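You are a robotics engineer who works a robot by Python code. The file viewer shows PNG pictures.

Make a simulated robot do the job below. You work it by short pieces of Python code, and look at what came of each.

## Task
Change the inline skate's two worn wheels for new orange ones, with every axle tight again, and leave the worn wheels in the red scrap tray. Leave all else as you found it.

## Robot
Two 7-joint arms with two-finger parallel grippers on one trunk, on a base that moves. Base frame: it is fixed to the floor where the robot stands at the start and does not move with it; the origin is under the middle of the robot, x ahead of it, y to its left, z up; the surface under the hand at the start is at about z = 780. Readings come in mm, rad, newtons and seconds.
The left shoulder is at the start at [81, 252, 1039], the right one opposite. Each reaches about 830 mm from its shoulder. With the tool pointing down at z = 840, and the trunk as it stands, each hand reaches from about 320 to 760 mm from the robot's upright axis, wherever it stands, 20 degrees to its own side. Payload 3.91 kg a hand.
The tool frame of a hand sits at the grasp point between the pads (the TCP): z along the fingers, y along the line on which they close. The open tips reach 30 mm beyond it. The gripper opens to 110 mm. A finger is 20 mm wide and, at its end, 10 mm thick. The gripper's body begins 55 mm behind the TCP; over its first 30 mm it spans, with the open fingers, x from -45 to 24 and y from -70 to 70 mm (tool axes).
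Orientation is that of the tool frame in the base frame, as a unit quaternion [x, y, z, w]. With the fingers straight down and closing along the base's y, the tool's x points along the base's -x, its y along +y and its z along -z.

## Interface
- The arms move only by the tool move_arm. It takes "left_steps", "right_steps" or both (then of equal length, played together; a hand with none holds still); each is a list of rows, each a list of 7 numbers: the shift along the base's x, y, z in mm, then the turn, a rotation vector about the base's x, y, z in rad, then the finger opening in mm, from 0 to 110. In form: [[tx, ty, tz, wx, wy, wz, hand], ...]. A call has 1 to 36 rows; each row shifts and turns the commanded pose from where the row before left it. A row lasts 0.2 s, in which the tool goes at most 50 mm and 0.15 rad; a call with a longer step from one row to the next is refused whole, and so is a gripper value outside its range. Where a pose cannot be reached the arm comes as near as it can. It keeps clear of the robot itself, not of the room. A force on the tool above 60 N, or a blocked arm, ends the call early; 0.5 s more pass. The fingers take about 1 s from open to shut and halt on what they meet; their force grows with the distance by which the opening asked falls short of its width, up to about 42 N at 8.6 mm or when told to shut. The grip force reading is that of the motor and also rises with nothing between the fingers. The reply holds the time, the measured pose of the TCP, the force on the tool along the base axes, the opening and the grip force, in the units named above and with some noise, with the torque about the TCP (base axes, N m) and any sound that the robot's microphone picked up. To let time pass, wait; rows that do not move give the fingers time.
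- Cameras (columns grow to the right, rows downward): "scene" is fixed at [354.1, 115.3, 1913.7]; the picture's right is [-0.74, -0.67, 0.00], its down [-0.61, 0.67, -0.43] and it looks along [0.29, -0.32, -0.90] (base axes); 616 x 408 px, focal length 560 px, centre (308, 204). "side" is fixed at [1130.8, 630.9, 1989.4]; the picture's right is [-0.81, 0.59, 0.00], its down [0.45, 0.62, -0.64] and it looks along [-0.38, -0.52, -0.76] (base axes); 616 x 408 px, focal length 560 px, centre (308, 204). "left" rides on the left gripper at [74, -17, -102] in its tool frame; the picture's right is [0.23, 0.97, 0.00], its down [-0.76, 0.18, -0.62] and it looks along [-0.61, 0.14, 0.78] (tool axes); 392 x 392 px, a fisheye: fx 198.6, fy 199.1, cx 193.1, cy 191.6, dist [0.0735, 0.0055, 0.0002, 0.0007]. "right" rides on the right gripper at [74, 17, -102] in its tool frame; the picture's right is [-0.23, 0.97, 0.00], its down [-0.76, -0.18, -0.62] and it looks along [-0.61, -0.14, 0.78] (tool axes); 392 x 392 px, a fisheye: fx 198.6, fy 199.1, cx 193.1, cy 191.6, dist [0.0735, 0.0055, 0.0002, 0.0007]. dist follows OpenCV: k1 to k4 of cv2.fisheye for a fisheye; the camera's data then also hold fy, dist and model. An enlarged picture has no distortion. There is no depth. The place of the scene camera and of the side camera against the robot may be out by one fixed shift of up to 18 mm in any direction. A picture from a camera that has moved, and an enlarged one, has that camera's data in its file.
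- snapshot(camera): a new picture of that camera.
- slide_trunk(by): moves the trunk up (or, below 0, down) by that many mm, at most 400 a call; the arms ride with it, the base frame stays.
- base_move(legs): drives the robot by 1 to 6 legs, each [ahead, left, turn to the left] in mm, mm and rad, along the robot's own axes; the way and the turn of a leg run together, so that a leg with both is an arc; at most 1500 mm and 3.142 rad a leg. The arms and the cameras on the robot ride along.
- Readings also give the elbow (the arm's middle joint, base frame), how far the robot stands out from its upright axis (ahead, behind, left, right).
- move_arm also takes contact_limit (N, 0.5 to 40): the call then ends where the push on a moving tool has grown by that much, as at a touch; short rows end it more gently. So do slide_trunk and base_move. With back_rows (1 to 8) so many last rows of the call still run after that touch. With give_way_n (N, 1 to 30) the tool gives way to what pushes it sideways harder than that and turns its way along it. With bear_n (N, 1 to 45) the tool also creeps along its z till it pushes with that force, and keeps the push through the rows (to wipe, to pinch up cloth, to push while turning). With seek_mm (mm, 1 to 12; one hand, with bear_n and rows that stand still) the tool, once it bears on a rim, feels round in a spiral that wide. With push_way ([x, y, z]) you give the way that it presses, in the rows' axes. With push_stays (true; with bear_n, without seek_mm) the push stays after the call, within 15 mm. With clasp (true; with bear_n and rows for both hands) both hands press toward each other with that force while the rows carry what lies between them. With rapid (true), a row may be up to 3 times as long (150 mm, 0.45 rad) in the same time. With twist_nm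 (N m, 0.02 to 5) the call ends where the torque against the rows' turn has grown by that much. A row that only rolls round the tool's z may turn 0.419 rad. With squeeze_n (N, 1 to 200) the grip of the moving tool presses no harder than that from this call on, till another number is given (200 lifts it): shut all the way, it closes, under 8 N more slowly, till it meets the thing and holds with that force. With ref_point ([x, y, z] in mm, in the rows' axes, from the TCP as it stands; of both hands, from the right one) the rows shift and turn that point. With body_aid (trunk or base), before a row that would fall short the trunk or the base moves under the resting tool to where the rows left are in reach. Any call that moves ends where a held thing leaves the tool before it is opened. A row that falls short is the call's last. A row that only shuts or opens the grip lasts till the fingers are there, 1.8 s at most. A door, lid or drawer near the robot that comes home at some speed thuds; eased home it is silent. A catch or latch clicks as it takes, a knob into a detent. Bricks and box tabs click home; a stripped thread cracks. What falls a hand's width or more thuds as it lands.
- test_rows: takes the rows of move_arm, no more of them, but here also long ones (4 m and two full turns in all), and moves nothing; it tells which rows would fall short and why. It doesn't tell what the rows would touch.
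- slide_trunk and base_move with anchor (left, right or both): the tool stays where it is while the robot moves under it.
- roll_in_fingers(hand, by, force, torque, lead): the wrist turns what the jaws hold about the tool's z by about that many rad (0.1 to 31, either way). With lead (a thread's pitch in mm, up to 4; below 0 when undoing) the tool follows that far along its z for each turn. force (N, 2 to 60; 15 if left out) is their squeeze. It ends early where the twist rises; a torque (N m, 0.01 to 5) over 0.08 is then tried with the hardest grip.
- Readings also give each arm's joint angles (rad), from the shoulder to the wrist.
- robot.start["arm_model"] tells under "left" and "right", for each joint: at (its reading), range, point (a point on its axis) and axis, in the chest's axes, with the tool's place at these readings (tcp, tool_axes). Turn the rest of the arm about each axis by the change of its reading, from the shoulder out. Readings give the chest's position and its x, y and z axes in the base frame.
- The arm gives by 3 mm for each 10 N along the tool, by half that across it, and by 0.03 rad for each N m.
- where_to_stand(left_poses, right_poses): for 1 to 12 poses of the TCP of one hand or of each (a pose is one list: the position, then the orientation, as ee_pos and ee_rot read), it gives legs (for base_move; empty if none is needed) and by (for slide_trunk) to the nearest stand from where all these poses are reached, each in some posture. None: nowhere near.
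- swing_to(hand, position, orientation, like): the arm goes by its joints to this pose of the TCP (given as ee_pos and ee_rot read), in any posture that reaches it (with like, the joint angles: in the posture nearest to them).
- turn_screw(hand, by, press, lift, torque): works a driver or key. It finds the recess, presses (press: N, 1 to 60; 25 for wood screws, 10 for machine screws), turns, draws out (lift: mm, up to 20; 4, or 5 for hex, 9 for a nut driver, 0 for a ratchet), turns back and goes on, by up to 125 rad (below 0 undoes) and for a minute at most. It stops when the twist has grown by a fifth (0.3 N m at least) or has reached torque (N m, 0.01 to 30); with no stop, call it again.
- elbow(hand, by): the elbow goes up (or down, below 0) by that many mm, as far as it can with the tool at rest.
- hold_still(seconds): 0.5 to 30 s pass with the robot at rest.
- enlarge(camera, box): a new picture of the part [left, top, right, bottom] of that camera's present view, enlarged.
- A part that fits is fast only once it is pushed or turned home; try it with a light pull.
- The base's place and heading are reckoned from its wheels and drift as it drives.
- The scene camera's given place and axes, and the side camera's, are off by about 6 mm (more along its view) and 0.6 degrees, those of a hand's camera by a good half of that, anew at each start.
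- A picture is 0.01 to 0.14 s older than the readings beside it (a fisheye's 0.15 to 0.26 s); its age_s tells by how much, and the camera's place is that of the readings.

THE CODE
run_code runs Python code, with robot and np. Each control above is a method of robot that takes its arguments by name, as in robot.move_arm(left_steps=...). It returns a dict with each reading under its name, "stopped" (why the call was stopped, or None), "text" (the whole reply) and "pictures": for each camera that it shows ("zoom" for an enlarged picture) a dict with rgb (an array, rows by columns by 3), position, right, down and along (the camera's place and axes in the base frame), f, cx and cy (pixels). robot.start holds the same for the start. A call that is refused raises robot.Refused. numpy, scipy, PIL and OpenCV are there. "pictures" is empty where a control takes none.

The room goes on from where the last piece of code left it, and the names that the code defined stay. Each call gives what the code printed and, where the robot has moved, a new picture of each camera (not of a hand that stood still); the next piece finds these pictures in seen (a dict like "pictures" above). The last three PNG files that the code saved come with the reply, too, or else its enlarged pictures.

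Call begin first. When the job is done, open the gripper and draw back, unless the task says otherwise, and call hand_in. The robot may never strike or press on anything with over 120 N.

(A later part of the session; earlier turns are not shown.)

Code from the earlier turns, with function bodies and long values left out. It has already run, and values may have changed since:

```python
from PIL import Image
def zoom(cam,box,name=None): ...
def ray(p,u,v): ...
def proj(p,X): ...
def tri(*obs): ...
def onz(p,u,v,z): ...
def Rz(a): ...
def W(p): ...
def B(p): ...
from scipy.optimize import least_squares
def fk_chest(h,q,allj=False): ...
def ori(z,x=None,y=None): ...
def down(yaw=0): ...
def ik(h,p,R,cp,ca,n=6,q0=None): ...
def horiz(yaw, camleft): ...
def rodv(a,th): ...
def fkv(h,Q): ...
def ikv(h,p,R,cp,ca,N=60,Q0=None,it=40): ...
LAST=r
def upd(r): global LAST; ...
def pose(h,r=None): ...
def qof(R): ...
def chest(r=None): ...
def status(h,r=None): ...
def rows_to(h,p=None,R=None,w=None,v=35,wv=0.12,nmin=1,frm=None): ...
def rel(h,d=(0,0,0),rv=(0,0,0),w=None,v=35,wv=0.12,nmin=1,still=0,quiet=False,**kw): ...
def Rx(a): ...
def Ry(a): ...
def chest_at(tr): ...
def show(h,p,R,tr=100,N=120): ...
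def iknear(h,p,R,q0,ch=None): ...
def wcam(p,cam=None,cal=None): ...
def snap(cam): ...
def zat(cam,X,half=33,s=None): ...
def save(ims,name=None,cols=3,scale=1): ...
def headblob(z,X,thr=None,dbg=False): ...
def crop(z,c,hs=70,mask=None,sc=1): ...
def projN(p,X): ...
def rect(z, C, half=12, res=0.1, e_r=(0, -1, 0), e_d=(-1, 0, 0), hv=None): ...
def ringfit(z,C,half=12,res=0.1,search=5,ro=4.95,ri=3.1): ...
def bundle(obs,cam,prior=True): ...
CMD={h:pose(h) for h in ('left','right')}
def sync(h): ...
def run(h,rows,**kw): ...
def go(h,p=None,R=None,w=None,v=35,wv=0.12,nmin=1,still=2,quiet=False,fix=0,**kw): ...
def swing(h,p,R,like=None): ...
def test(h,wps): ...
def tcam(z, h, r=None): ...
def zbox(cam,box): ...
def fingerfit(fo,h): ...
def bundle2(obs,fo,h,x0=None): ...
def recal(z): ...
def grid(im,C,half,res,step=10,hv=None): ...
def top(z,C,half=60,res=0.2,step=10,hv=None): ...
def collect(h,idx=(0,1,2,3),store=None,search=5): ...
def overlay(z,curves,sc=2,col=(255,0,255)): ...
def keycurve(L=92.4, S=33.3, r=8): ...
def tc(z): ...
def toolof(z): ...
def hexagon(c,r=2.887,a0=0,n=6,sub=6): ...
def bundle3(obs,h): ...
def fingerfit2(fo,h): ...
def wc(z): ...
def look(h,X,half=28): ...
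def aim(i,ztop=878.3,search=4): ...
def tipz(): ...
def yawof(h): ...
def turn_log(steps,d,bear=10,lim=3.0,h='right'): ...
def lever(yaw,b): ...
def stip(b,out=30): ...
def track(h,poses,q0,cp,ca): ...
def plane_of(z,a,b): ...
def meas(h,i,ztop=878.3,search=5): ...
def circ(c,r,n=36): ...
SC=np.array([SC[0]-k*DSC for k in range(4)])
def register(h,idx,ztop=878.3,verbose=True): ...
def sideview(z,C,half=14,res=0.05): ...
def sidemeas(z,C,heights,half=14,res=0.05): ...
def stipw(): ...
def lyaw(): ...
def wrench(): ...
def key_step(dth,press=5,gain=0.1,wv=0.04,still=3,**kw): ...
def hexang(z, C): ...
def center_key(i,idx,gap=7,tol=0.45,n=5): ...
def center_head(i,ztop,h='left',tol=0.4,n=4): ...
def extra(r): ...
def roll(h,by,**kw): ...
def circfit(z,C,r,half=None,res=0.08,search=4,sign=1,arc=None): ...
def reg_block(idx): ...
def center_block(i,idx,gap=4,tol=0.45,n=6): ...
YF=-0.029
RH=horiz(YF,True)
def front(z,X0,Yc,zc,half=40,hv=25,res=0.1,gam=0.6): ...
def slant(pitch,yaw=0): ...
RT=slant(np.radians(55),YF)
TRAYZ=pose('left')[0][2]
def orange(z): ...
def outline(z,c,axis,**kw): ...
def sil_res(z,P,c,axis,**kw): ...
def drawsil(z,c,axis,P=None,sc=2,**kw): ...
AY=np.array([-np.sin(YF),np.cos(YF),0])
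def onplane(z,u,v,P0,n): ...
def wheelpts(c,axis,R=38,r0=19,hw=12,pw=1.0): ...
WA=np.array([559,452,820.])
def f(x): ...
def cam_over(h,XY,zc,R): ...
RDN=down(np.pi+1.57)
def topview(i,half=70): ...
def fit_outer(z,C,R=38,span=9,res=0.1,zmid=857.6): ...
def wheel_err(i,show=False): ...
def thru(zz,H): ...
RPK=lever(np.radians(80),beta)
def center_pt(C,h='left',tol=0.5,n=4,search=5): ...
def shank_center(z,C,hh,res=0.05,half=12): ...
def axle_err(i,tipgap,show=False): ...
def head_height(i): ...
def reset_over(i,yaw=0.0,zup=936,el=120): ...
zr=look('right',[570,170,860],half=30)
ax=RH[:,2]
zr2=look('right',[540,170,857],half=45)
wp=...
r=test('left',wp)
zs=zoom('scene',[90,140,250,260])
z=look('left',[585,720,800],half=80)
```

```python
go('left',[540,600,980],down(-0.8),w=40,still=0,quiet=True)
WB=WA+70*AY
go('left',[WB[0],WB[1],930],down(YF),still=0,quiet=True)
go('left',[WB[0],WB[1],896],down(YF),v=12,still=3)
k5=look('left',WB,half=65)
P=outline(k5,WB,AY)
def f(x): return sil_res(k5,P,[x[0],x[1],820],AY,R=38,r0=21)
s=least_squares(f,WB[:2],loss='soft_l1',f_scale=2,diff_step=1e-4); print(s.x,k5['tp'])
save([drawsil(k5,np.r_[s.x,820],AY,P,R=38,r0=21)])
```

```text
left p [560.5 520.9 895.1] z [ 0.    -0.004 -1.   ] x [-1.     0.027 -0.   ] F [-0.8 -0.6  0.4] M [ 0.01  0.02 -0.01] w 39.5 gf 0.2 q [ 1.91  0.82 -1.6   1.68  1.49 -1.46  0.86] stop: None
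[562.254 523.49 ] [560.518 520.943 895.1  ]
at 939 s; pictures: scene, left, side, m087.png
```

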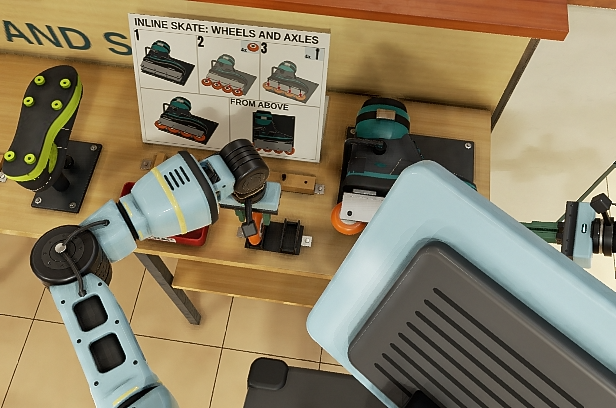

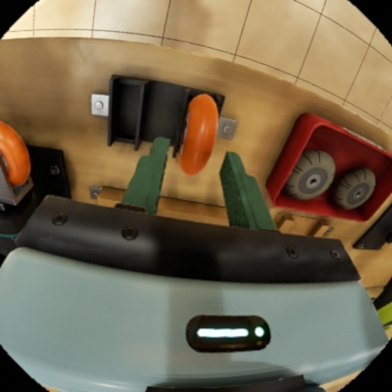

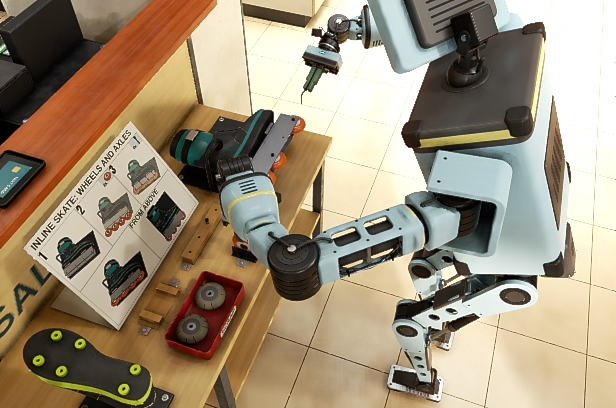

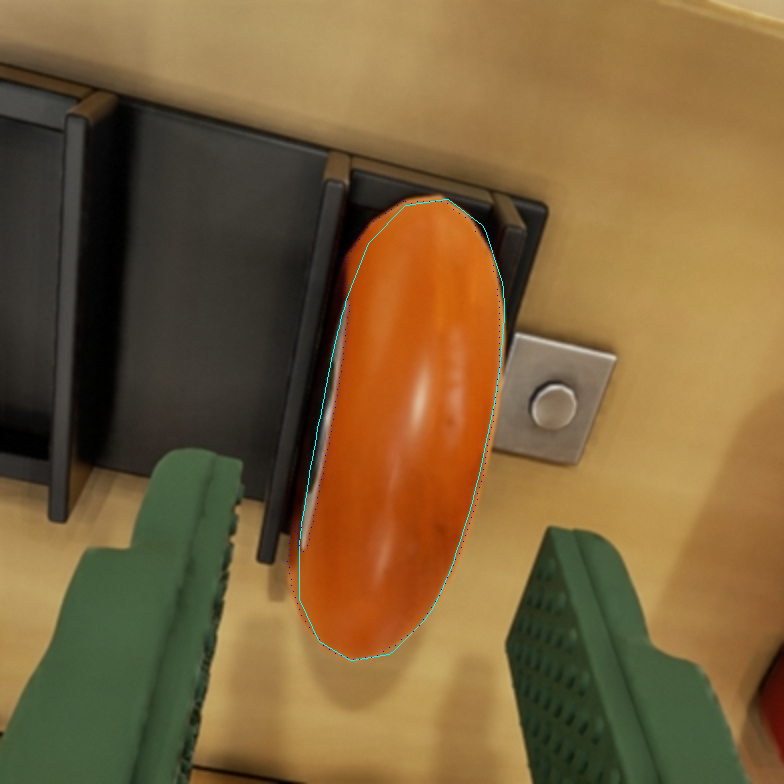

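```python
go('left',[561.9,522.3,866.6],down(YF),v=5,still=2,contact_limit=4,fix=1)
go('left',w=0,still=3,squeeze_n=35)
assert 22<LAST['left_width']<25
rel('left',[0,0,15],v=3,still=0,contact_limit=8)
assert not LAST['stopped']
rel('left',[0,0,65],v=10,still=0,quiet=True)
wp=[([540,440,1010],down(0)),([510,370,970],horiz(-0.6,True)),([455,225,900],horiz(-0.35,True)),([458,174,858],RH)]
r=test('left',wp); assert 'every row' in r['text']
for p,R in wp[:3]: go('left',p,R,still=0,quiet=True)
go('left',*wp[3],v=20,still=3,fix=1)
p=cam_over('right',SC[2][:2],1085,RDN)
wr=[([545,20,1000],lever(np.radians(80),np.radians(55))),(p+[0,-30,30],RDN),(p,RDN)]
r=test('right',wr); assert 'every row' in r['text']
for a in wr[:2]: go('right',*a,still=0,quiet=True)
go('right',*wr[2],v=20,still=3,fix=1)
z=look('right',[540,SC[2][1],870],half=72); zl=look('left',[565,165,858],half=60)
save([top(z,[540,170,873.5],half=45,hv=60,res=0.15),front(zl,573,165,857,res=0.12)])
```

```text
left p [561.5 523.1 866.8] z [ 0.    -0.004 -1.   ] x [-1.     0.027 -0.   ] F [0.4 0.7 0.7] M [-0.01 -0.   -0.01] w 39.5 gf 0.0 q [ 1.86  0.81 -1.61  1.65  1.45 -1.42  0.84] stop: None
left p [561.6 522.5 866.3] z [-0.002  0.004 -1.   ] x [-1.     0.03   0.002] F [-0.1 -0.1  0.7] M [-0.07  0.05 -0.02] w 23.9 gf 31.7 q [ 1.86  0.81 -1.62  1.65  1.45 -1.42  0.85] stop: None
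left p [562.4 522.5 882.2] z [-0.001  0.006 -1.   ] x [-1.     0.027  0.001] F [-0.2 -0.2 -0.1] M [ 0.01 -0.02 -0.03] w 23.9 gf 31.9 q [ 1.88  0.82 -1.6   1.66  1.46 -1.45  0.85] stop: None
every row is in reach
left p [457.7 173.7 857.2] z [ 0.999 -0.033 -0.002] x [ 0.033  0.999 -0.002] F [-0.4 -0.2 -0.1] M [ 0.03  0.06 -0.04] w 23.6 gf 30.8 q [ 1.26 -0.03 -1.83  1.64 -0.74 -1.8   0.13] stop: None
every row is in reach
right p [566.5  94.1 981.3] z [-0.004 -0.001 -1.   ] x [ 0.006  1.    -0.001] F [-0.8 -0.2 -0.6] M [-0.01 -0.04  0.03] w 4.0 gf 42.2 q [ 2.01  0.57 -1.49  1.58 -1.57  1.65 -0.58] stop: None
at 961 s; pictures: scene, right, left, side, m088.png
```

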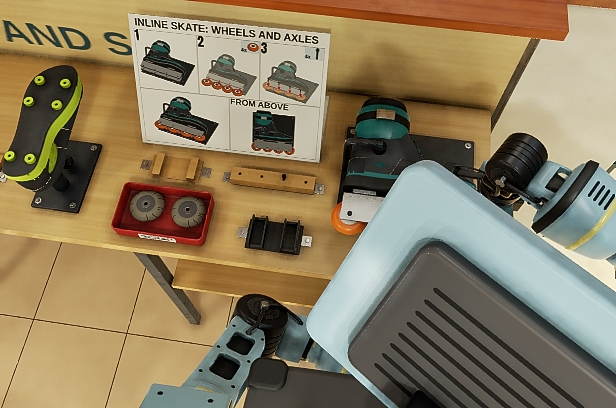

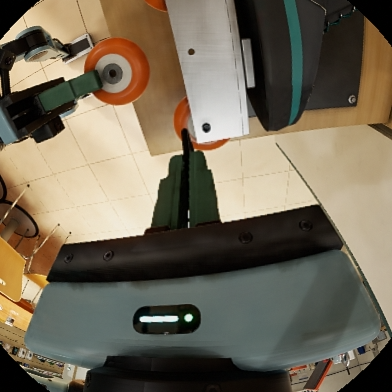

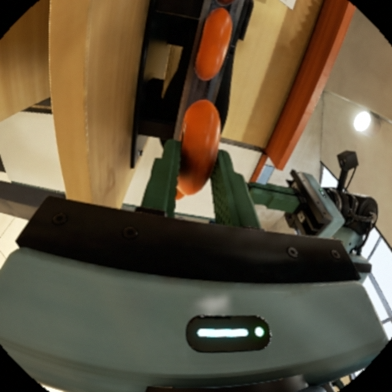

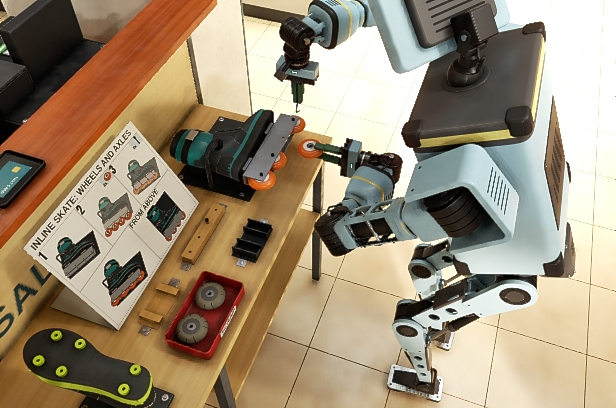

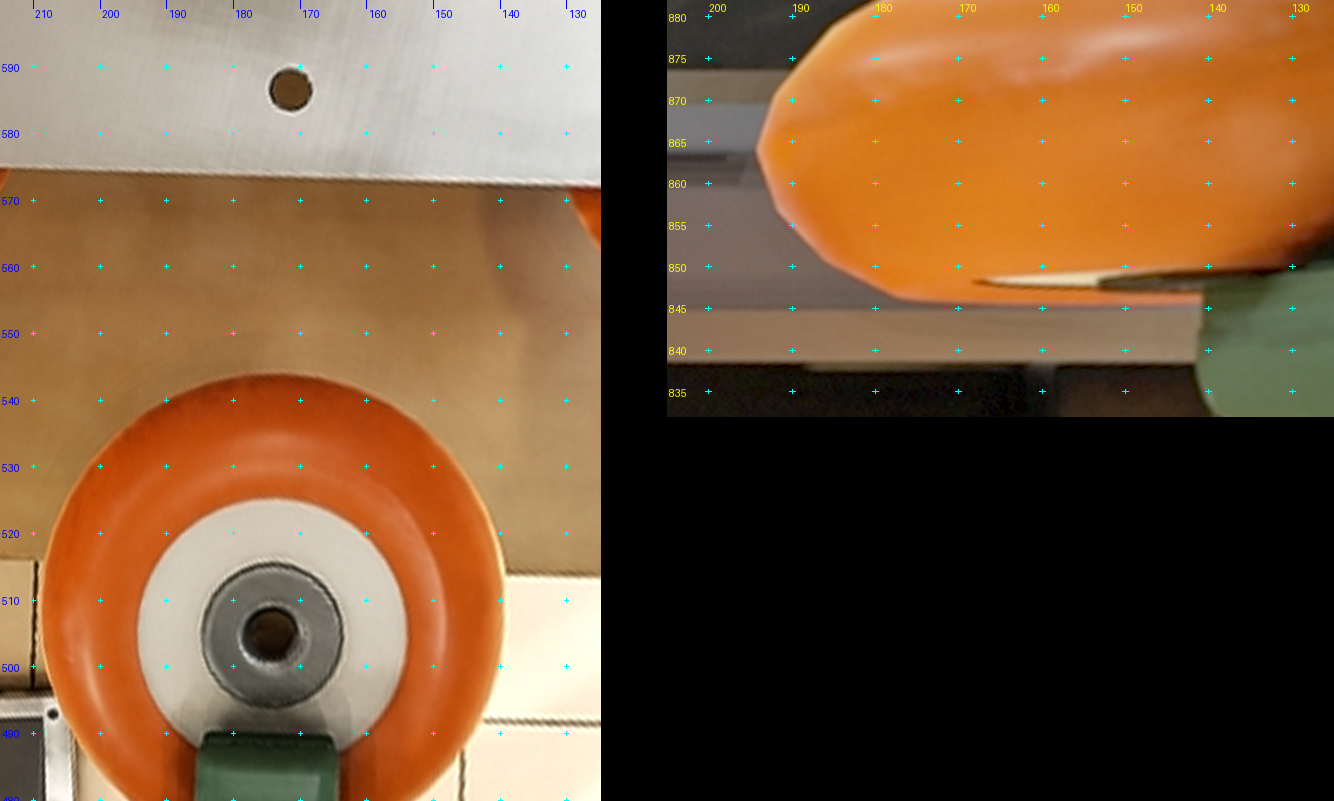

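```python
rel('left',[30,-1.6,0.2],v=5,still=2,contact_limit=5)
rel('left',[24,-0.7,0],v=2,still=2,contact_limit=6)
if not LAST['stopped']: rel('left',[23,-0.6,0],v=2,still=3,contact_limit=6)
e,z,H=wheel_err(2)
save([top(z,[570,170,873.5],half=45,hv=30,res=0.1)])
```

```text
left p [490.3 172.6 858.5] z [ 0.999 -0.033 -0.002] x [ 0.033  0.999 -0.002] F [-0.4 -0.4 -1.3] M [0.02 0.01 0.  ] w 23.6 gf 30.5 q [ 1.29 -0.02 -1.78  1.57 -0.72 -1.72  0.15] stop: None
left p [513.8 171.2 858.3] z [ 1.    -0.031  0.001] x [ 0.031  1.    -0.002] F [ 0.5 -0.5 -0.1] M [-0.03  0.02  0.  ] w 23.6 gf 30.9 q [ 1.31 -0.03 -1.76  1.52 -0.7  -1.66  0.16] stop: None
left p [536.5 171.  858.2] z [ 0.999 -0.033  0.001] x [ 0.033  0.999 -0.003] F [0.3 0.6 0.5] M [-0.04 -0.03 -0.03] w 23.6 gf 31.1 q [ 1.32 -0.03 -1.73  1.46 -0.69 -1.6   0.18] stop: None
  hole [586.84 171.45] 1.00 wheel [580.49 171.1 ] R 37.38 n 29 err [6.35 0.35] cam [ 0.4 -1.3]
at 969 s; pictures: scene, left, side, m089.png
```

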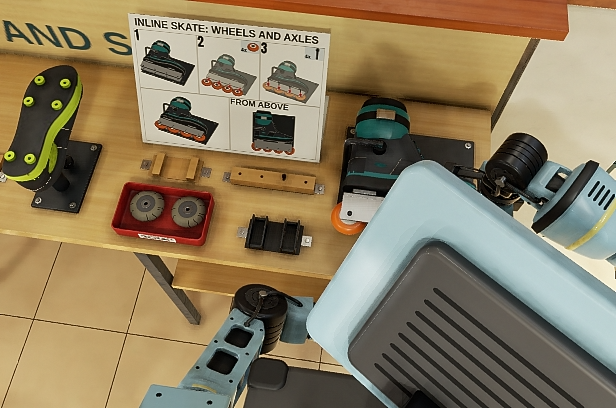

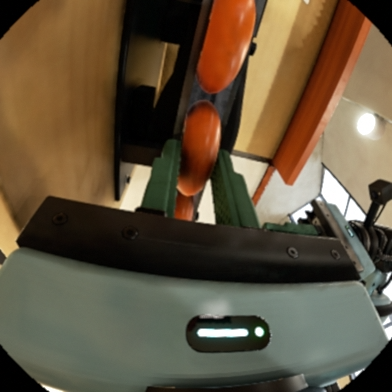

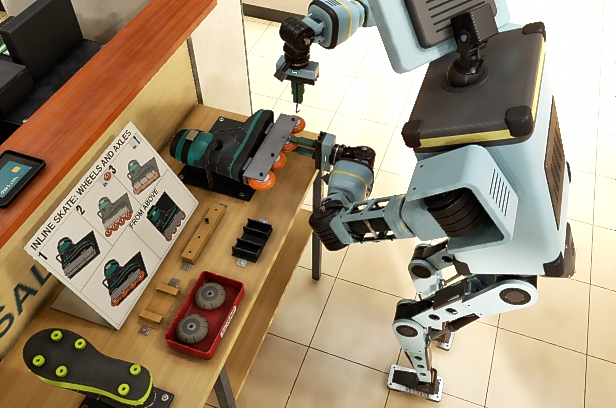

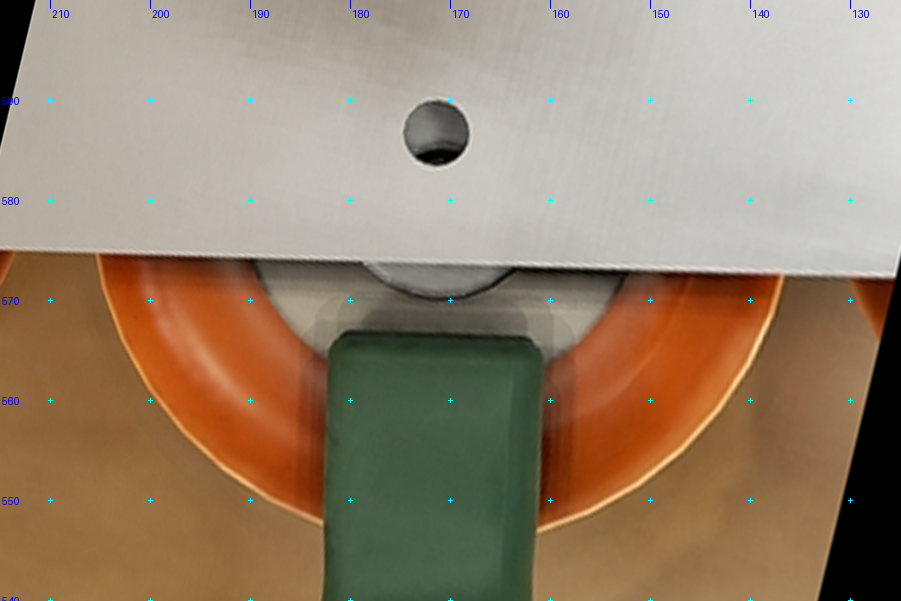

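```python
rel('left',np.r_[e-[0.9,0],-0.2],v=1.5,still=3,contact_limit=6)
for k in range(5):
    e,z,H=wheel_err(2)
    if np.hypot(*e)<0.45: break
    rel('left',np.r_[e*0.7,0],v=1.5,still=3,contact_limit=6)
zz=look('right',H,half=12)
save([top(z,[570,170,873.5],half=40,hv=30,res=0.1),thru(zz,H)])
```

```text
left p [541.  170.  858.5] z [ 0.999 -0.033  0.001] x [ 0.033  0.999 -0.003] F [ 0.   0.4 -0.3] M [-0.02 -0.03 -0.03] w 23.6 gf 31.1 q [ 1.32 -0.03 -1.73  1.44 -0.68 -1.58  0.18] stop: None
  hole [586.69 171.38] 1.00 wheel [585.76 170.31] R 37.37 n 30 err [0.94 1.07] cam [ 0.5 -1.3]
left p [542.3 170.6 858.1] z [ 0.999 -0.033  0.001] x [ 0.033  0.999 -0.003] F [-1.3  0.6  0.4] M [-0.01 -0.03 -0.04] w 23.6 gf 31.4 q [ 1.32 -0.02 -1.73  1.45 -0.68 -1.58  0.18] stop: None
  hole [586.8  171.31] 1.00 wheel [586.51 171.93] R 37.28 n 29 err [ 0.29 -0.62] cam [ 0.4 -1.3]
left p [542.3 170.6 858. ] z [ 0.999 -0.033  0.001] x [ 0.033  0.999 -0.003] F [0.1 0.8 0.9] M [-0.    0.01 -0.02] w 23.6 gf 30.5 q [ 1.32 -0.03 -1.73  1.45 -0.68 -1.58  0.18] stop: None
  hole [586.79 171.3 ] 1.00 wheel [586.51 171.92] R 37.28 n 29 err [ 0.28 -0.63] cam [ 0.4 -1.2]
left p [541.7 169.6 858.5] z [ 1.    -0.031  0.001] x [ 0.031  1.    -0.002] F [-0.5  0.8  0. ] M [-0.   -0.04  0.01] w 23.6 gf 31.0 q [ 1.32 -0.03 -1.72  1.44 -0.68 -1.58  0.18] stop: None
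  hole [586.69 171.36] 1.00 wheel [586.72 170.92] R 37.32 n 30 err [-0.04  0.44] cam [ 0.5 -1.3]
at 974 s; pictures: scene, left, side, m090.png
```

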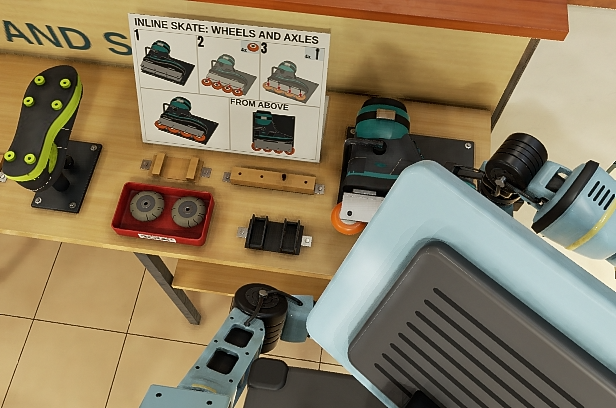

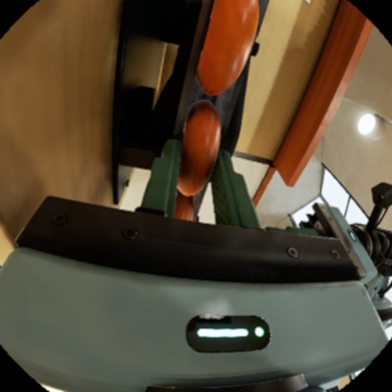

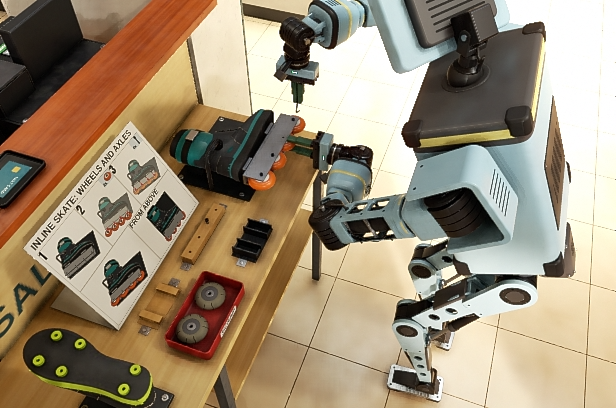

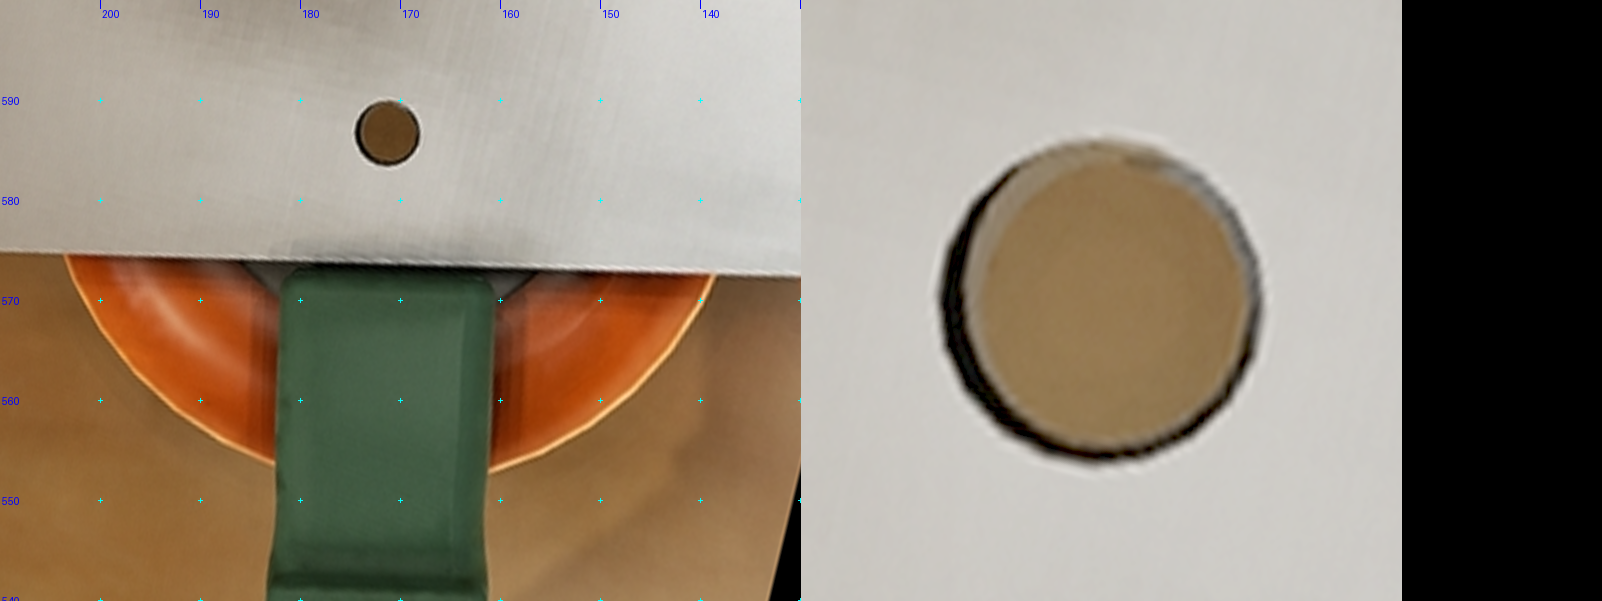

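```python
go('left',w=36,still=3)
e,z,H=wheel_err(2)
assert np.hypot(*e)<0.9
sync('left'); rel('left',-60*RH[:,2],v=6,still=2)
e,z,H=wheel_err(2); zz=look('right',H,half=12); T1=thru(zz,H)
go('right',[555,40,1010],RDN,still=0,quiet=True)
go('right',[555,-10,1000],lever(np.radians(80),np.radians(55)),still=0,quiet=True)
go('right',[560,0,945],RPK)
go('left',[475,225,900],horiz(-0.35,True),still=0,quiet=True)
go('left',[520,400,970],horiz(-0.6,True),w=22,still=0,quiet=True)
go('left',[560,450,1000],down(0),still=0,quiet=True)
go('left',[691.7,482,900],down(0),still=0,quiet=True)
go('left',[691.7,482,876],down(0),v=10,still=3)
e,im,z=center_pt(np.array([691,481.5,822.5]),tol=0.7)
save([T1,z])
```

```text
left p [541.7 169.5 858.3] z [ 1.    -0.028  0.002] x [ 0.028  1.    -0.002] F [-0.1 -0.9  0.1] M [-0.04  0.04 -0.01] w 35.7 gf 0.0 q [ 1.32 -0.03 -1.72  1.44 -0.68 -1.59  0.18] stop: None
  hole [586.79 171.3 ] 1.00 wheel [586.84 170.88] R 37.26 n 30 err [-0.05  0.42] cam [ 0.4 -1.2]
left p [482.6 173.  857.8] z [ 1.    -0.028  0.002] x [ 0.028  1.    -0.002] F [-0.3  0.3 -0.9] M [ 0.05 -0.02  0.03] w 35.7 gf 0.0 q [ 1.27 -0.02 -1.78  1.58 -0.74 -1.74  0.13] stop: None
  hole [586.84 171.39] 1.00 wheel [586.78 170.93] R 37.14 n 54 err [0.06 0.46] cam [ 0.6 -1.4]
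right p [558.8   2.1 943.2] z [ 0.164  0.89  -0.426] x [0.086 0.417 0.905] F [0.8 0.2 1. ] M [-0.02  0.04  0.  ] w 4.0 gf 42.2 q [ 1.4   1.05 -1.08  1.54 -0.77  1.02 -1.35] stop: None
left p [690.5 483.  874.9] z [ 0.001 -0.006 -1.   ] x [-1.     0.002 -0.001] F [-0.4  0.5 -0.1] M [-0.02  0.    0.  ] w 22.1 gf 0.1 q [ 1.8   0.37 -1.37  0.86  1.34 -1.52  0.5 ] stop: None
  err [-0.77 -2.02  0.  ] 0.83
  err [-0.16 -1.04  0.  ] 0.82
  err [0.12 0.05 0.  ] 0.82
at 994 s; pictures: scene, right, left, side, m091.png
```

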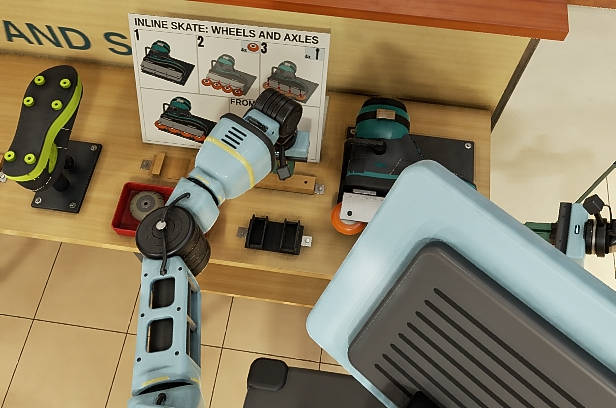

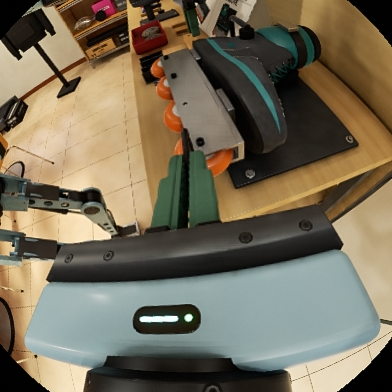

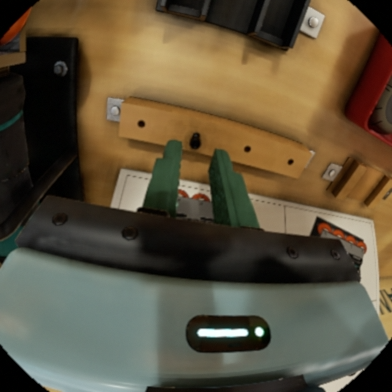

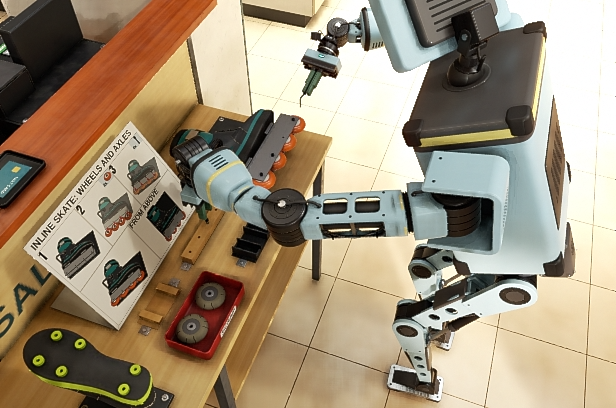

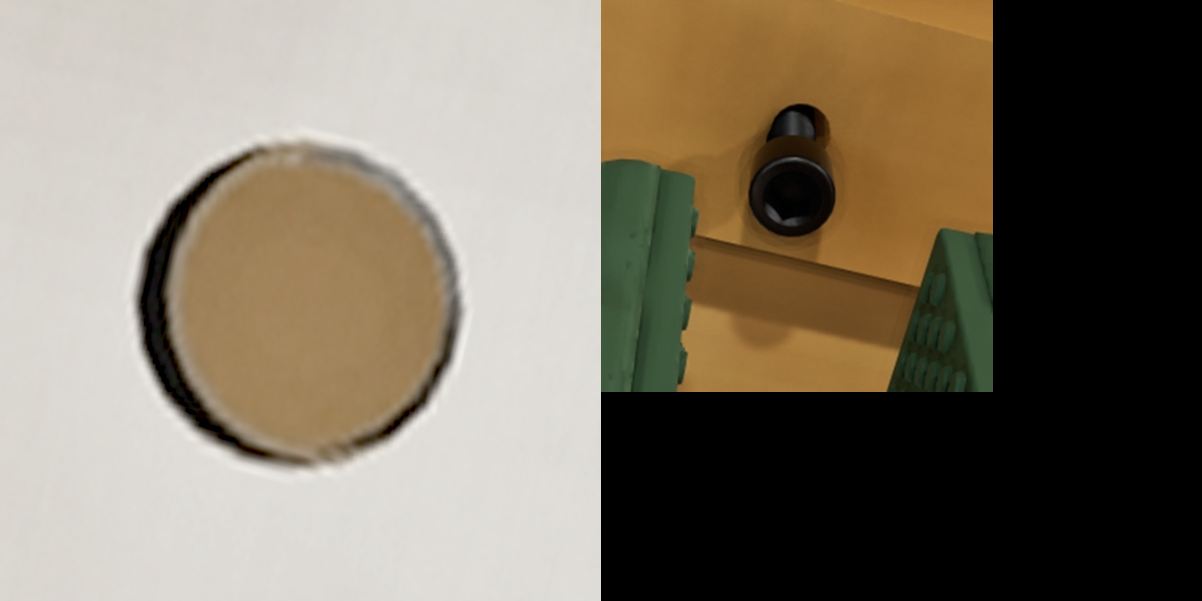

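```python
rel('left',[0,0,846.0-pose('left')[0][2]],v=5,still=3,contact_limit=4)
rel('left',[0,0,846.0-pose('left')[0][2]],still=3,contact_limit=4)
e,im,z=center_pt(np.array([691,481.5,822.5]),tol=0.8,n=3)
go('left',w=0,still=3,squeeze_n=25); ZG=pose('left')[0][2]
assert 7<LAST['left_width']<9.5
rel('left',[0,0,30],v=3,still=0,contact_limit=5)
rel('left',[0,0,80],v=25,still=0,quiet=True)
go('left',[620,400,980],down(0),still=0,quiet=True)
go('left',[588,200,975],down(0),still=0,quiet=True)
go('left',[586.5,170.5,954],down(0),v=15,still=3)
zl=look('left',SC[2]+[0,0,15],half=30); zr=look('right',SC[2]+[0,0,20],half=33)
I,er=sideview(zr,SC[2]+[0,0,20],half=32,res=0.1); print(er,ZG)
save([Image.fromarray(zl['rgb']).resize((640,640),Image.BICUBIC),I])
```

```text
left p [691.4 481.6 845.8] z [ 0.001 -0.006 -1.   ] x [-1.     0.002 -0.001] F [-0.3 -0.6 -0.2] M [-0.05  0.02  0.  ] w 22.1 gf 0.0 q [ 1.75  0.35 -1.37  0.82  1.32 -1.48  0.48] stop: None
left p [691.5 481.7 846. ] z [ 0.001 -0.006 -1.   ] x [-1.     0.002 -0.001] F [-0.7  0.1 -0.2] M [0.01 0.   0.04] w 22.1 gf 0.0 q [ 1.75  0.35 -1.37  0.82  1.32 -1.48  0.48] stop: None
  err [-0.33 -0.26  0.  ] 0.70
left p [691.5 481.7 846. ] z [ 0.001 -0.006 -1.   ] x [-1.     0.002 -0.001] F [-0.7  0.1 -0.2] M [-0.01  0.03 -0.04] w 8.3 gf 30.3 q [ 1.75  0.35 -1.37  0.82  1.32 -1.48  0.48] stop: None
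left p [690.  481.2 877. ] z [ 0.001 -0.006 -1.   ] x [-1.     0.002 -0.001] F [-0.5 -0.6  0.2] M [ 0.01 -0.01  0.01] w 8.3 gf 30.0 q [ 1.79  0.37 -1.35  0.88  1.32 -1.53  0.51] stop: None
left p [585.4 172.1 953.3] z [ 0.    -0.004 -1.   ] x [-1.     0.002 -0.   ] F [ 0.3  0.6 -0.2] M [-0.01  0.01 -0.02] w 8.3 gf 30.4 q [ 1.9  -0.18 -1.36  0.88  1.34 -1.67  1.06] stop: None
[ 0.997 -0.08   0.   ] 846.0
at 1007 s; pictures: scene, left, side, m092.png
```

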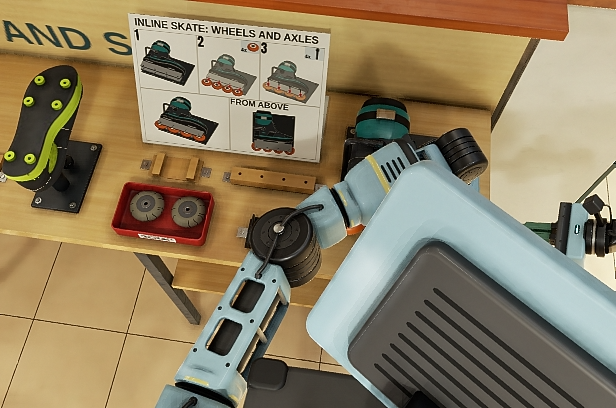

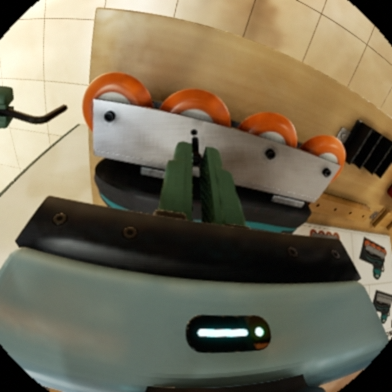

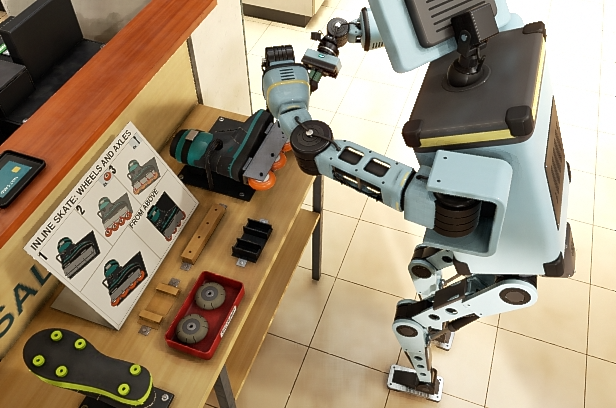

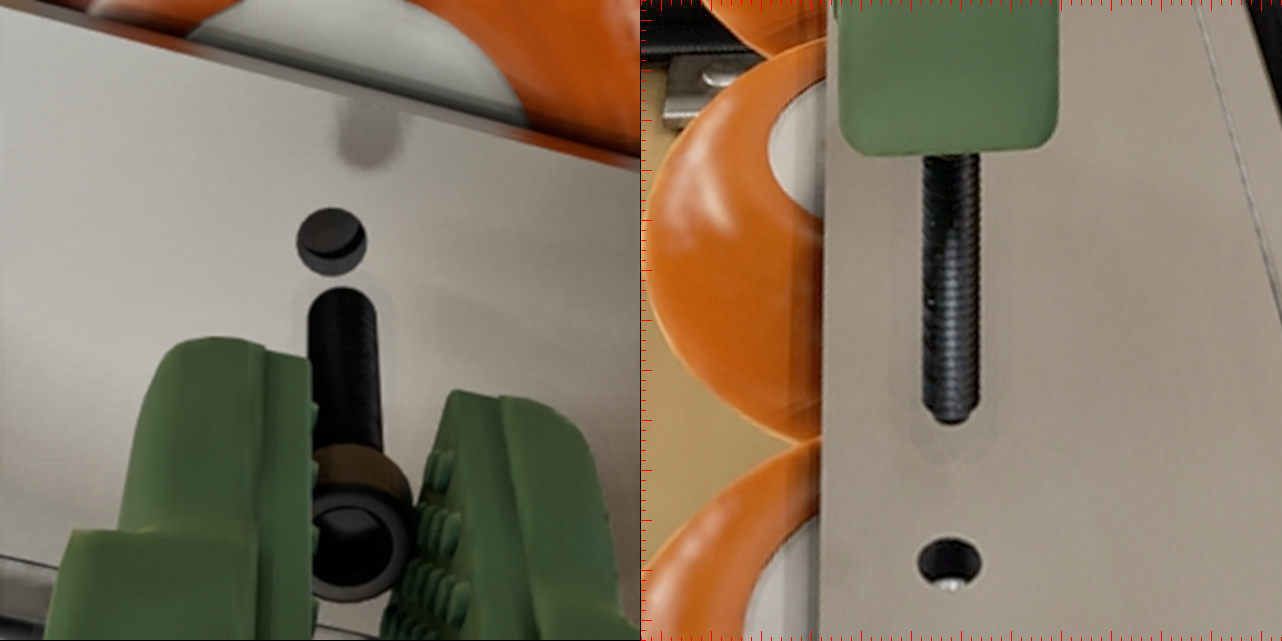

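```python
ZC=pose('left')[0][2]-15.2
rel('left',[0,-0.4,-6.5],v=3,still=3,quiet=True)
for k in range(5):
    e,ims=axle_err(2,pose('left')[0][2]-ZC); print(e.round(2))
    if np.hypot(*e)<0.6: break
    rel('left',np.r_[e*0.7,0],still=3,quiet=True)
rel('left',[0,0,-18],v=0.8,still=0,contact_limit=3); print('depth',ZC-pose('left')[0][2])
if not LAST['stopped']:
    rel('left',[0,0,-25],v=1.0,still=0,contact_limit=4); print('depth',ZC-pose('left')[0][2])
zl=look('left',SC[2]+[0,0,5],half=30); zr=look('right',SC[2]+[0,0,5],half=20); save([zl,zr],scale=1.5)
```

```text
left hole 0.78 off -0.35 w 5.7 [ 0.24 -0.97]
    right hole 0.97 off 1.30 w 5.7 [ 1.   -0.07]
[-1.35 -0.69]
    left hole 0.81 off -0.35 w 5.8 [ 0.24 -0.97]
    right hole 0.97 off 0.20 w 5.7 [ 1.   -0.07]
[-0.23 -0.42]
left p [584.4 171.  926.8] z [ 0.    -0.004 -1.   ] x [-1.     0.002 -0.   ] F [ 0.3 -0.7 -0.5] M [ 0.02 -0.   -0.01] w 8.3 gf 30.4 q [ 1.87 -0.18 -1.4   0.86  1.34 -1.62  1.05] stop: None
depth 11.299999999999955
STOPPED stopped in row 22 (left hand): the force on the tool changed by as much as was asked; the commanded pose now lies on the row's line, as far along as the tool got
left p [585.2 170.1 908.7] z [ 0.001 -0.006 -1.   ] x [-1.     0.    -0.001] F [-0.9 -0.4 -0.3] M [-0.06 -0.01  0.01] w 8.3 gf 30.6 q [ 1.83 -0.19 -1.41  0.85  1.31 -1.59  1.05] stop: stopped in row 22 (left hand): the force on the tool changed by as much as was asked; the commanded pose now lies on the row's line, as far along as the tool got
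depth 29.399999999999864
at 1019 s; pictures: scene, left, side, m093.png
```

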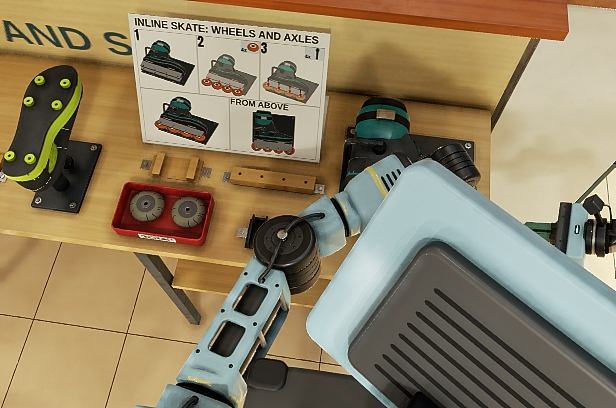

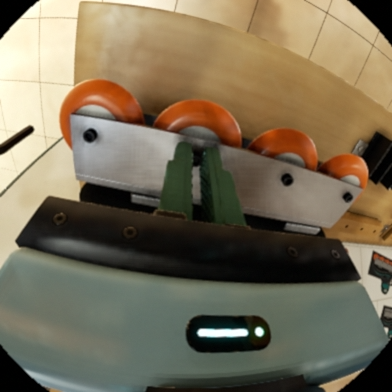

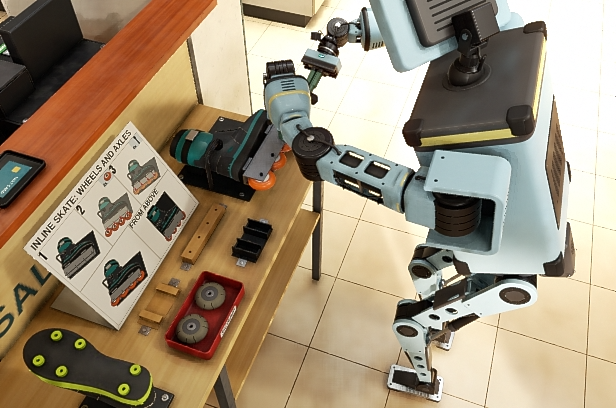

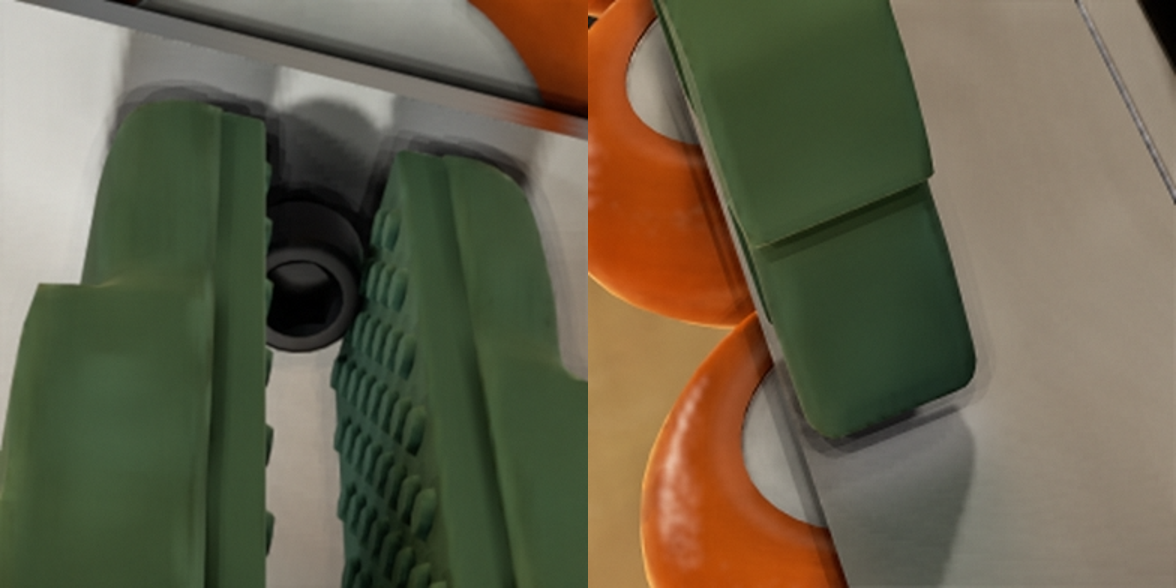

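```python
go('left',w=20,still=2); sync('left')
reset_over(2,zup=935,el=110); I0,_=head_height(2)
def down_to(zt):
    rel('left',[0,0,zt+3-pose('left')[0][2]],v=5,still=3,contact_limit=4,quiet=True)
    rel('left',[0,0,zt-pose('left')[0][2]],v=1,still=3,contact_limit=4,quiet=True)
down_to(909.3)
e,im,z=center_pt(np.r_[SC[2][:2],884.0],tol=0.7,n=4); status('left')
r=roll('left',9.5,force=15,lead=1.0)
reset_over(2,zup=935,el=110); I1,_=head_height(2)
save([I0,I1])
```

```text
left p [584.4 171.9 909.1] z [ 0.001 -0.006 -1.   ] x [-1.     0.    -0.001] F [ 0.5 -0.5  0.5] M [ 0.02 -0.02  0.01] w 20.4 gf 0.1 q [ 1.83 -0.18 -1.41  0.86  1.31 -1.59  1.05] stop: None
left p [585.9 170.3 934.9] z [ 0.002  0.001 -1.   ] x [-1.     0.002 -0.002] F [0.  0.2 0.3] M [0.   0.   0.01] w 20.4 gf 0.0 q [ 2.16 -0.24 -2.03  0.83  2.02 -1.32  1.  ] stop: None
  err [-0.37  0.64  0.  ] 0.95
  err [-0.38  0.62  0.  ] 0.94
  err [ 0.71 -0.23  0.  ] 0.95
  err [ 0.18 -0.38  0.  ] 0.94
left p [585.7 170.9 911.3] z [ 0.002  0.001 -1.   ] x [-1.     0.002 -0.002] F [ 0.  -0.1 -0.8] M [-0.01 -0.   -0.02] w 20.4 gf 0.0 q [ 2.11 -0.24 -2.04  0.82  1.99 -1.29  1.01] stop: None
fingers rolled: 9.495
strokes: 4 | stopped: None | t 1056.4
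left p [587.  170.2 909.4] z [ 0.003  0.008 -1.   ] x [ 0.997 -0.08   0.002] F [-0.2  0.6  0.1] M [ 0.01 -0.03  0.02] w 14.8 gf 0.1 q [ 1.74 -0.23 -1.21  0.82  1.08 -1.68 -2.22] stop: None
left p [585.2 172.1 935.7] z [-0.002  0.006 -1.   ] x [ 0.591 -0.806 -0.006] F [-0.1 -1.5  1.1] M [-0.04  0.01 -0.03] w 19.8 gf 0.0 q [ 2.03 -0.18 -1.66  0.87  1.63 -1.51 -3.01] stop: None
at 1061 s; pictures: scene, left, side, m094.png
```

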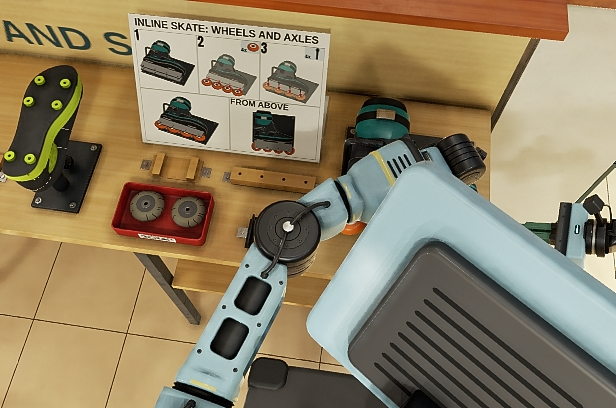

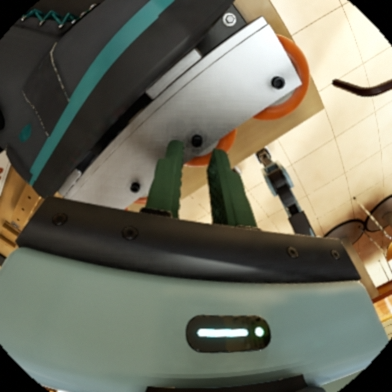

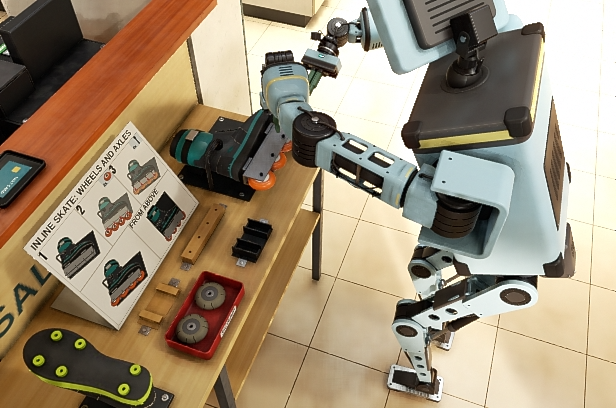

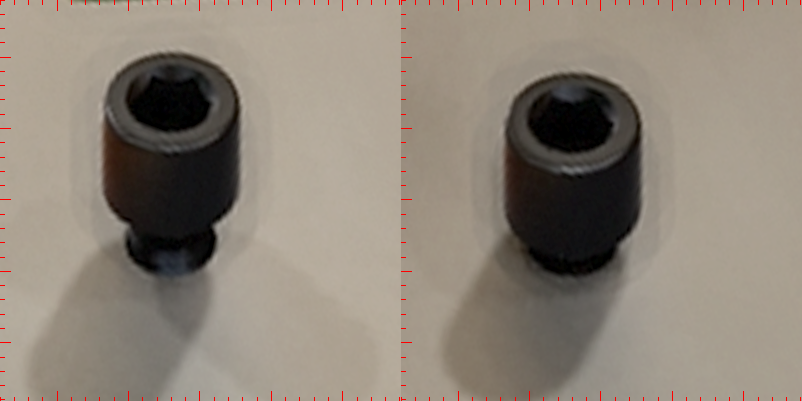

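```python
p,R=CMD['left']; print(p,R[:,0])
# bring the aim back to where the hand is, then unwind by the wrist's own angle
def reset_over(i,yaw=0.0,zup=936,el=110):
    rel('left',[0,0,zup-pose('left')[0][2]],v=10,w=20,still=0,quiet=True)
    d=1.03+yaw-LAST['left_joint angles'][6]
    rel('left',rv=[0,0,d],wv=0.15,still=2,quiet=True); sync('left')
    go('left',np.r_[SC[i][:2],zup],down(yaw),wv=0.15,quiet=True)
    r=upd(robot.elbow(hand='left',by=el)); sync('left')
    go('left',np.r_[SC[i][:2],zup],down(yaw),still=3)
rel('left',rv=[0,0,1.0],wv=0.12,still=3)
rel('left',rv=[0,0,1.5],wv=0.12,still=3); sync('left')
reset_over(2)
```

```text
[586.366 169.708 935.   ] [-1. -0. -0.]
left p [585.2 172.2 935.4] z [-0.     0.004 -1.   ] x [0.998 0.059 0.   ] F [0.6 0.1 0.4] M [0.   0.   0.02] w 19.8 gf 0.0 q [ 2.02 -0.18 -1.67  0.87  1.64 -1.5  -2.01] stop: None
left p [585.9 171.  933.5] z [-0.003 -0.001 -1.   ] x [ 0.006  1.    -0.001] F [ 0.9 -0.3 -0.9] M [-0.02 -0.01  0.01] w 19.8 gf 0.1 q [ 2.03 -0.18 -1.67  0.87  1.64 -1.5  -0.51] stop: None
left p [584.5 171.  936.2] z [ 0.003  0.004 -1.   ] x [-1.    -0.004 -0.003] F [-0.2  0.5  0.6] M [-0.04 -0.02 -0.02] w 19.8 gf 0.0 q [ 2.2  -0.23 -2.05  0.87  2.05 -1.31  1.02] stop: None
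at 1073 s; pictures: scene, left, side
```

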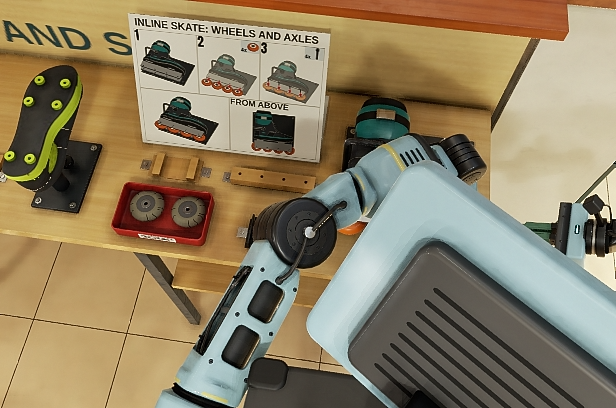

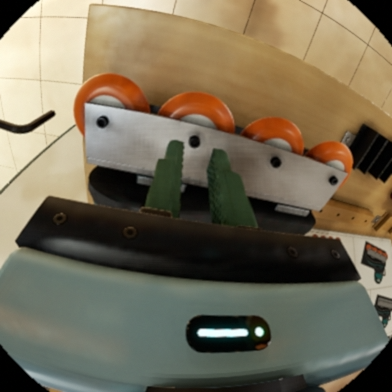

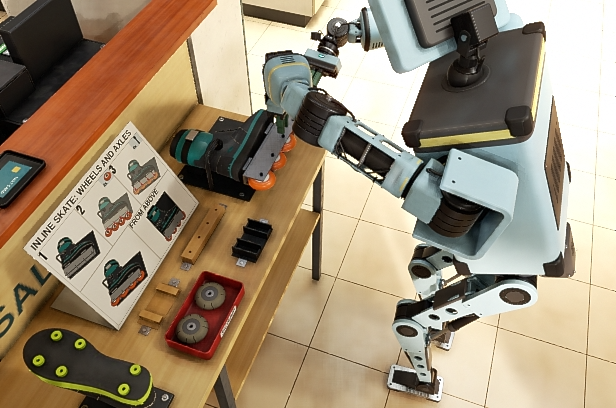

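```python
gap=2.8
for b in range(3):
    down_to(905.2+gap)
    e,im,z=center_pt(np.r_[SC[2][:2],879.6+gap],tol=0.7,n=4); status('left')
    r=roll('left',11,force=15,lead=1.0); gap=max(0,gap-r['fingers rolled']/6.283)
    reset_over(2,zup=935)
    if r['stopped']: break
I1,_=head_height(2); e,im,z=center_pt(np.r_[SC[2][:2],879.4],tol=3,n=1)
save([I1,z])
```

```text
err [ 0.18 -0.75  0.  ] 0.94
  err [ 0.21 -0.73  0.  ] 0.95
  err [-0.99  0.03  0.  ] 0.95
  err [-0.44  0.19  0.  ] 0.95
left p [585.9 169.8 907.4] z [ 0.003  0.004 -1.   ] x [-1.    -0.004 -0.003] F [-0.7  0.1  0.1] M [ 0.02 -0.    0.02] w 19.8 gf 0.1 q [ 2.14 -0.24 -2.06  0.84  2.01 -1.28  1.02] stop: None
fingers rolled: 10.996
strokes: 5 | stopped: None | t 1114.3
left p [586.9 168.9 906.5] z [-0.001 -0.004 -1.   ] x [ 0.014  1.    -0.004] F [0.7 0.1 0.5] M [ 0.02 -0.   -0.01] w 15.6 gf 0.0 q [ 1.67 -0.26 -1.02  0.84  0.88 -1.77 -0.64] stop: None
left p [584.8 169.4 934.7] z [-0.001  0.002 -1.   ] x [-1.    -0.004  0.001] F [ 1.1  0.9 -0.9] M [-0.   -0.02  0.01] w 19.5 gf 0.1 q [ 2.13 -0.22 -1.92  0.85  1.91 -1.37  1.04] stop: None
  err [-0.13  0.17  0.  ] 0.94
left p [587.2 170.5 905.9] z [-0.001  0.002 -1.   ] x [-1.    -0.004  0.001] F [-0.3 -0.6  0. ] M [ 0.02 -0.    0.01] w 19.5 gf 0.1 q [ 2.11 -0.23 -1.98  0.84  1.93 -1.32  1.03] stop: None
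fingers rolled: 7.173
strokes: 6
stopped: it turns too hard, or the strokes slip, at about 0.18 N m | stopped: it turns too hard, or the strokes slip, at about 0.18 N m | t 1163.2
left p [586.6 170.5 905.5] z [ 0.     0.002 -1.   ] x [-0.423  0.906  0.002] F [-1.2 -0.2  0. ] M [-0.01 -0.    0.  ] w 16.6 gf 0.1 q [ 1.72 -0.23 -1.13  0.84  1.01 -1.72 -0.14] stop: it turns too hard, or the strokes slip, at about 0.18 N m
left p [586.  170.4 935.8] z [-0.003  0.001 -1.   ] x [-1.     0.     0.003] F [ 0.3  0.1 -0.4] M [-0.01  0.02  0.  ] w 19.5 gf 0.1 q [ 2.17 -0.21 -1.92  0.87  1.92 -1.38  1.04] stop: None
  err [-0.12 -0.27  0.  ] 0.95
at 1170 s; pictures: scene, side, m095.png
```

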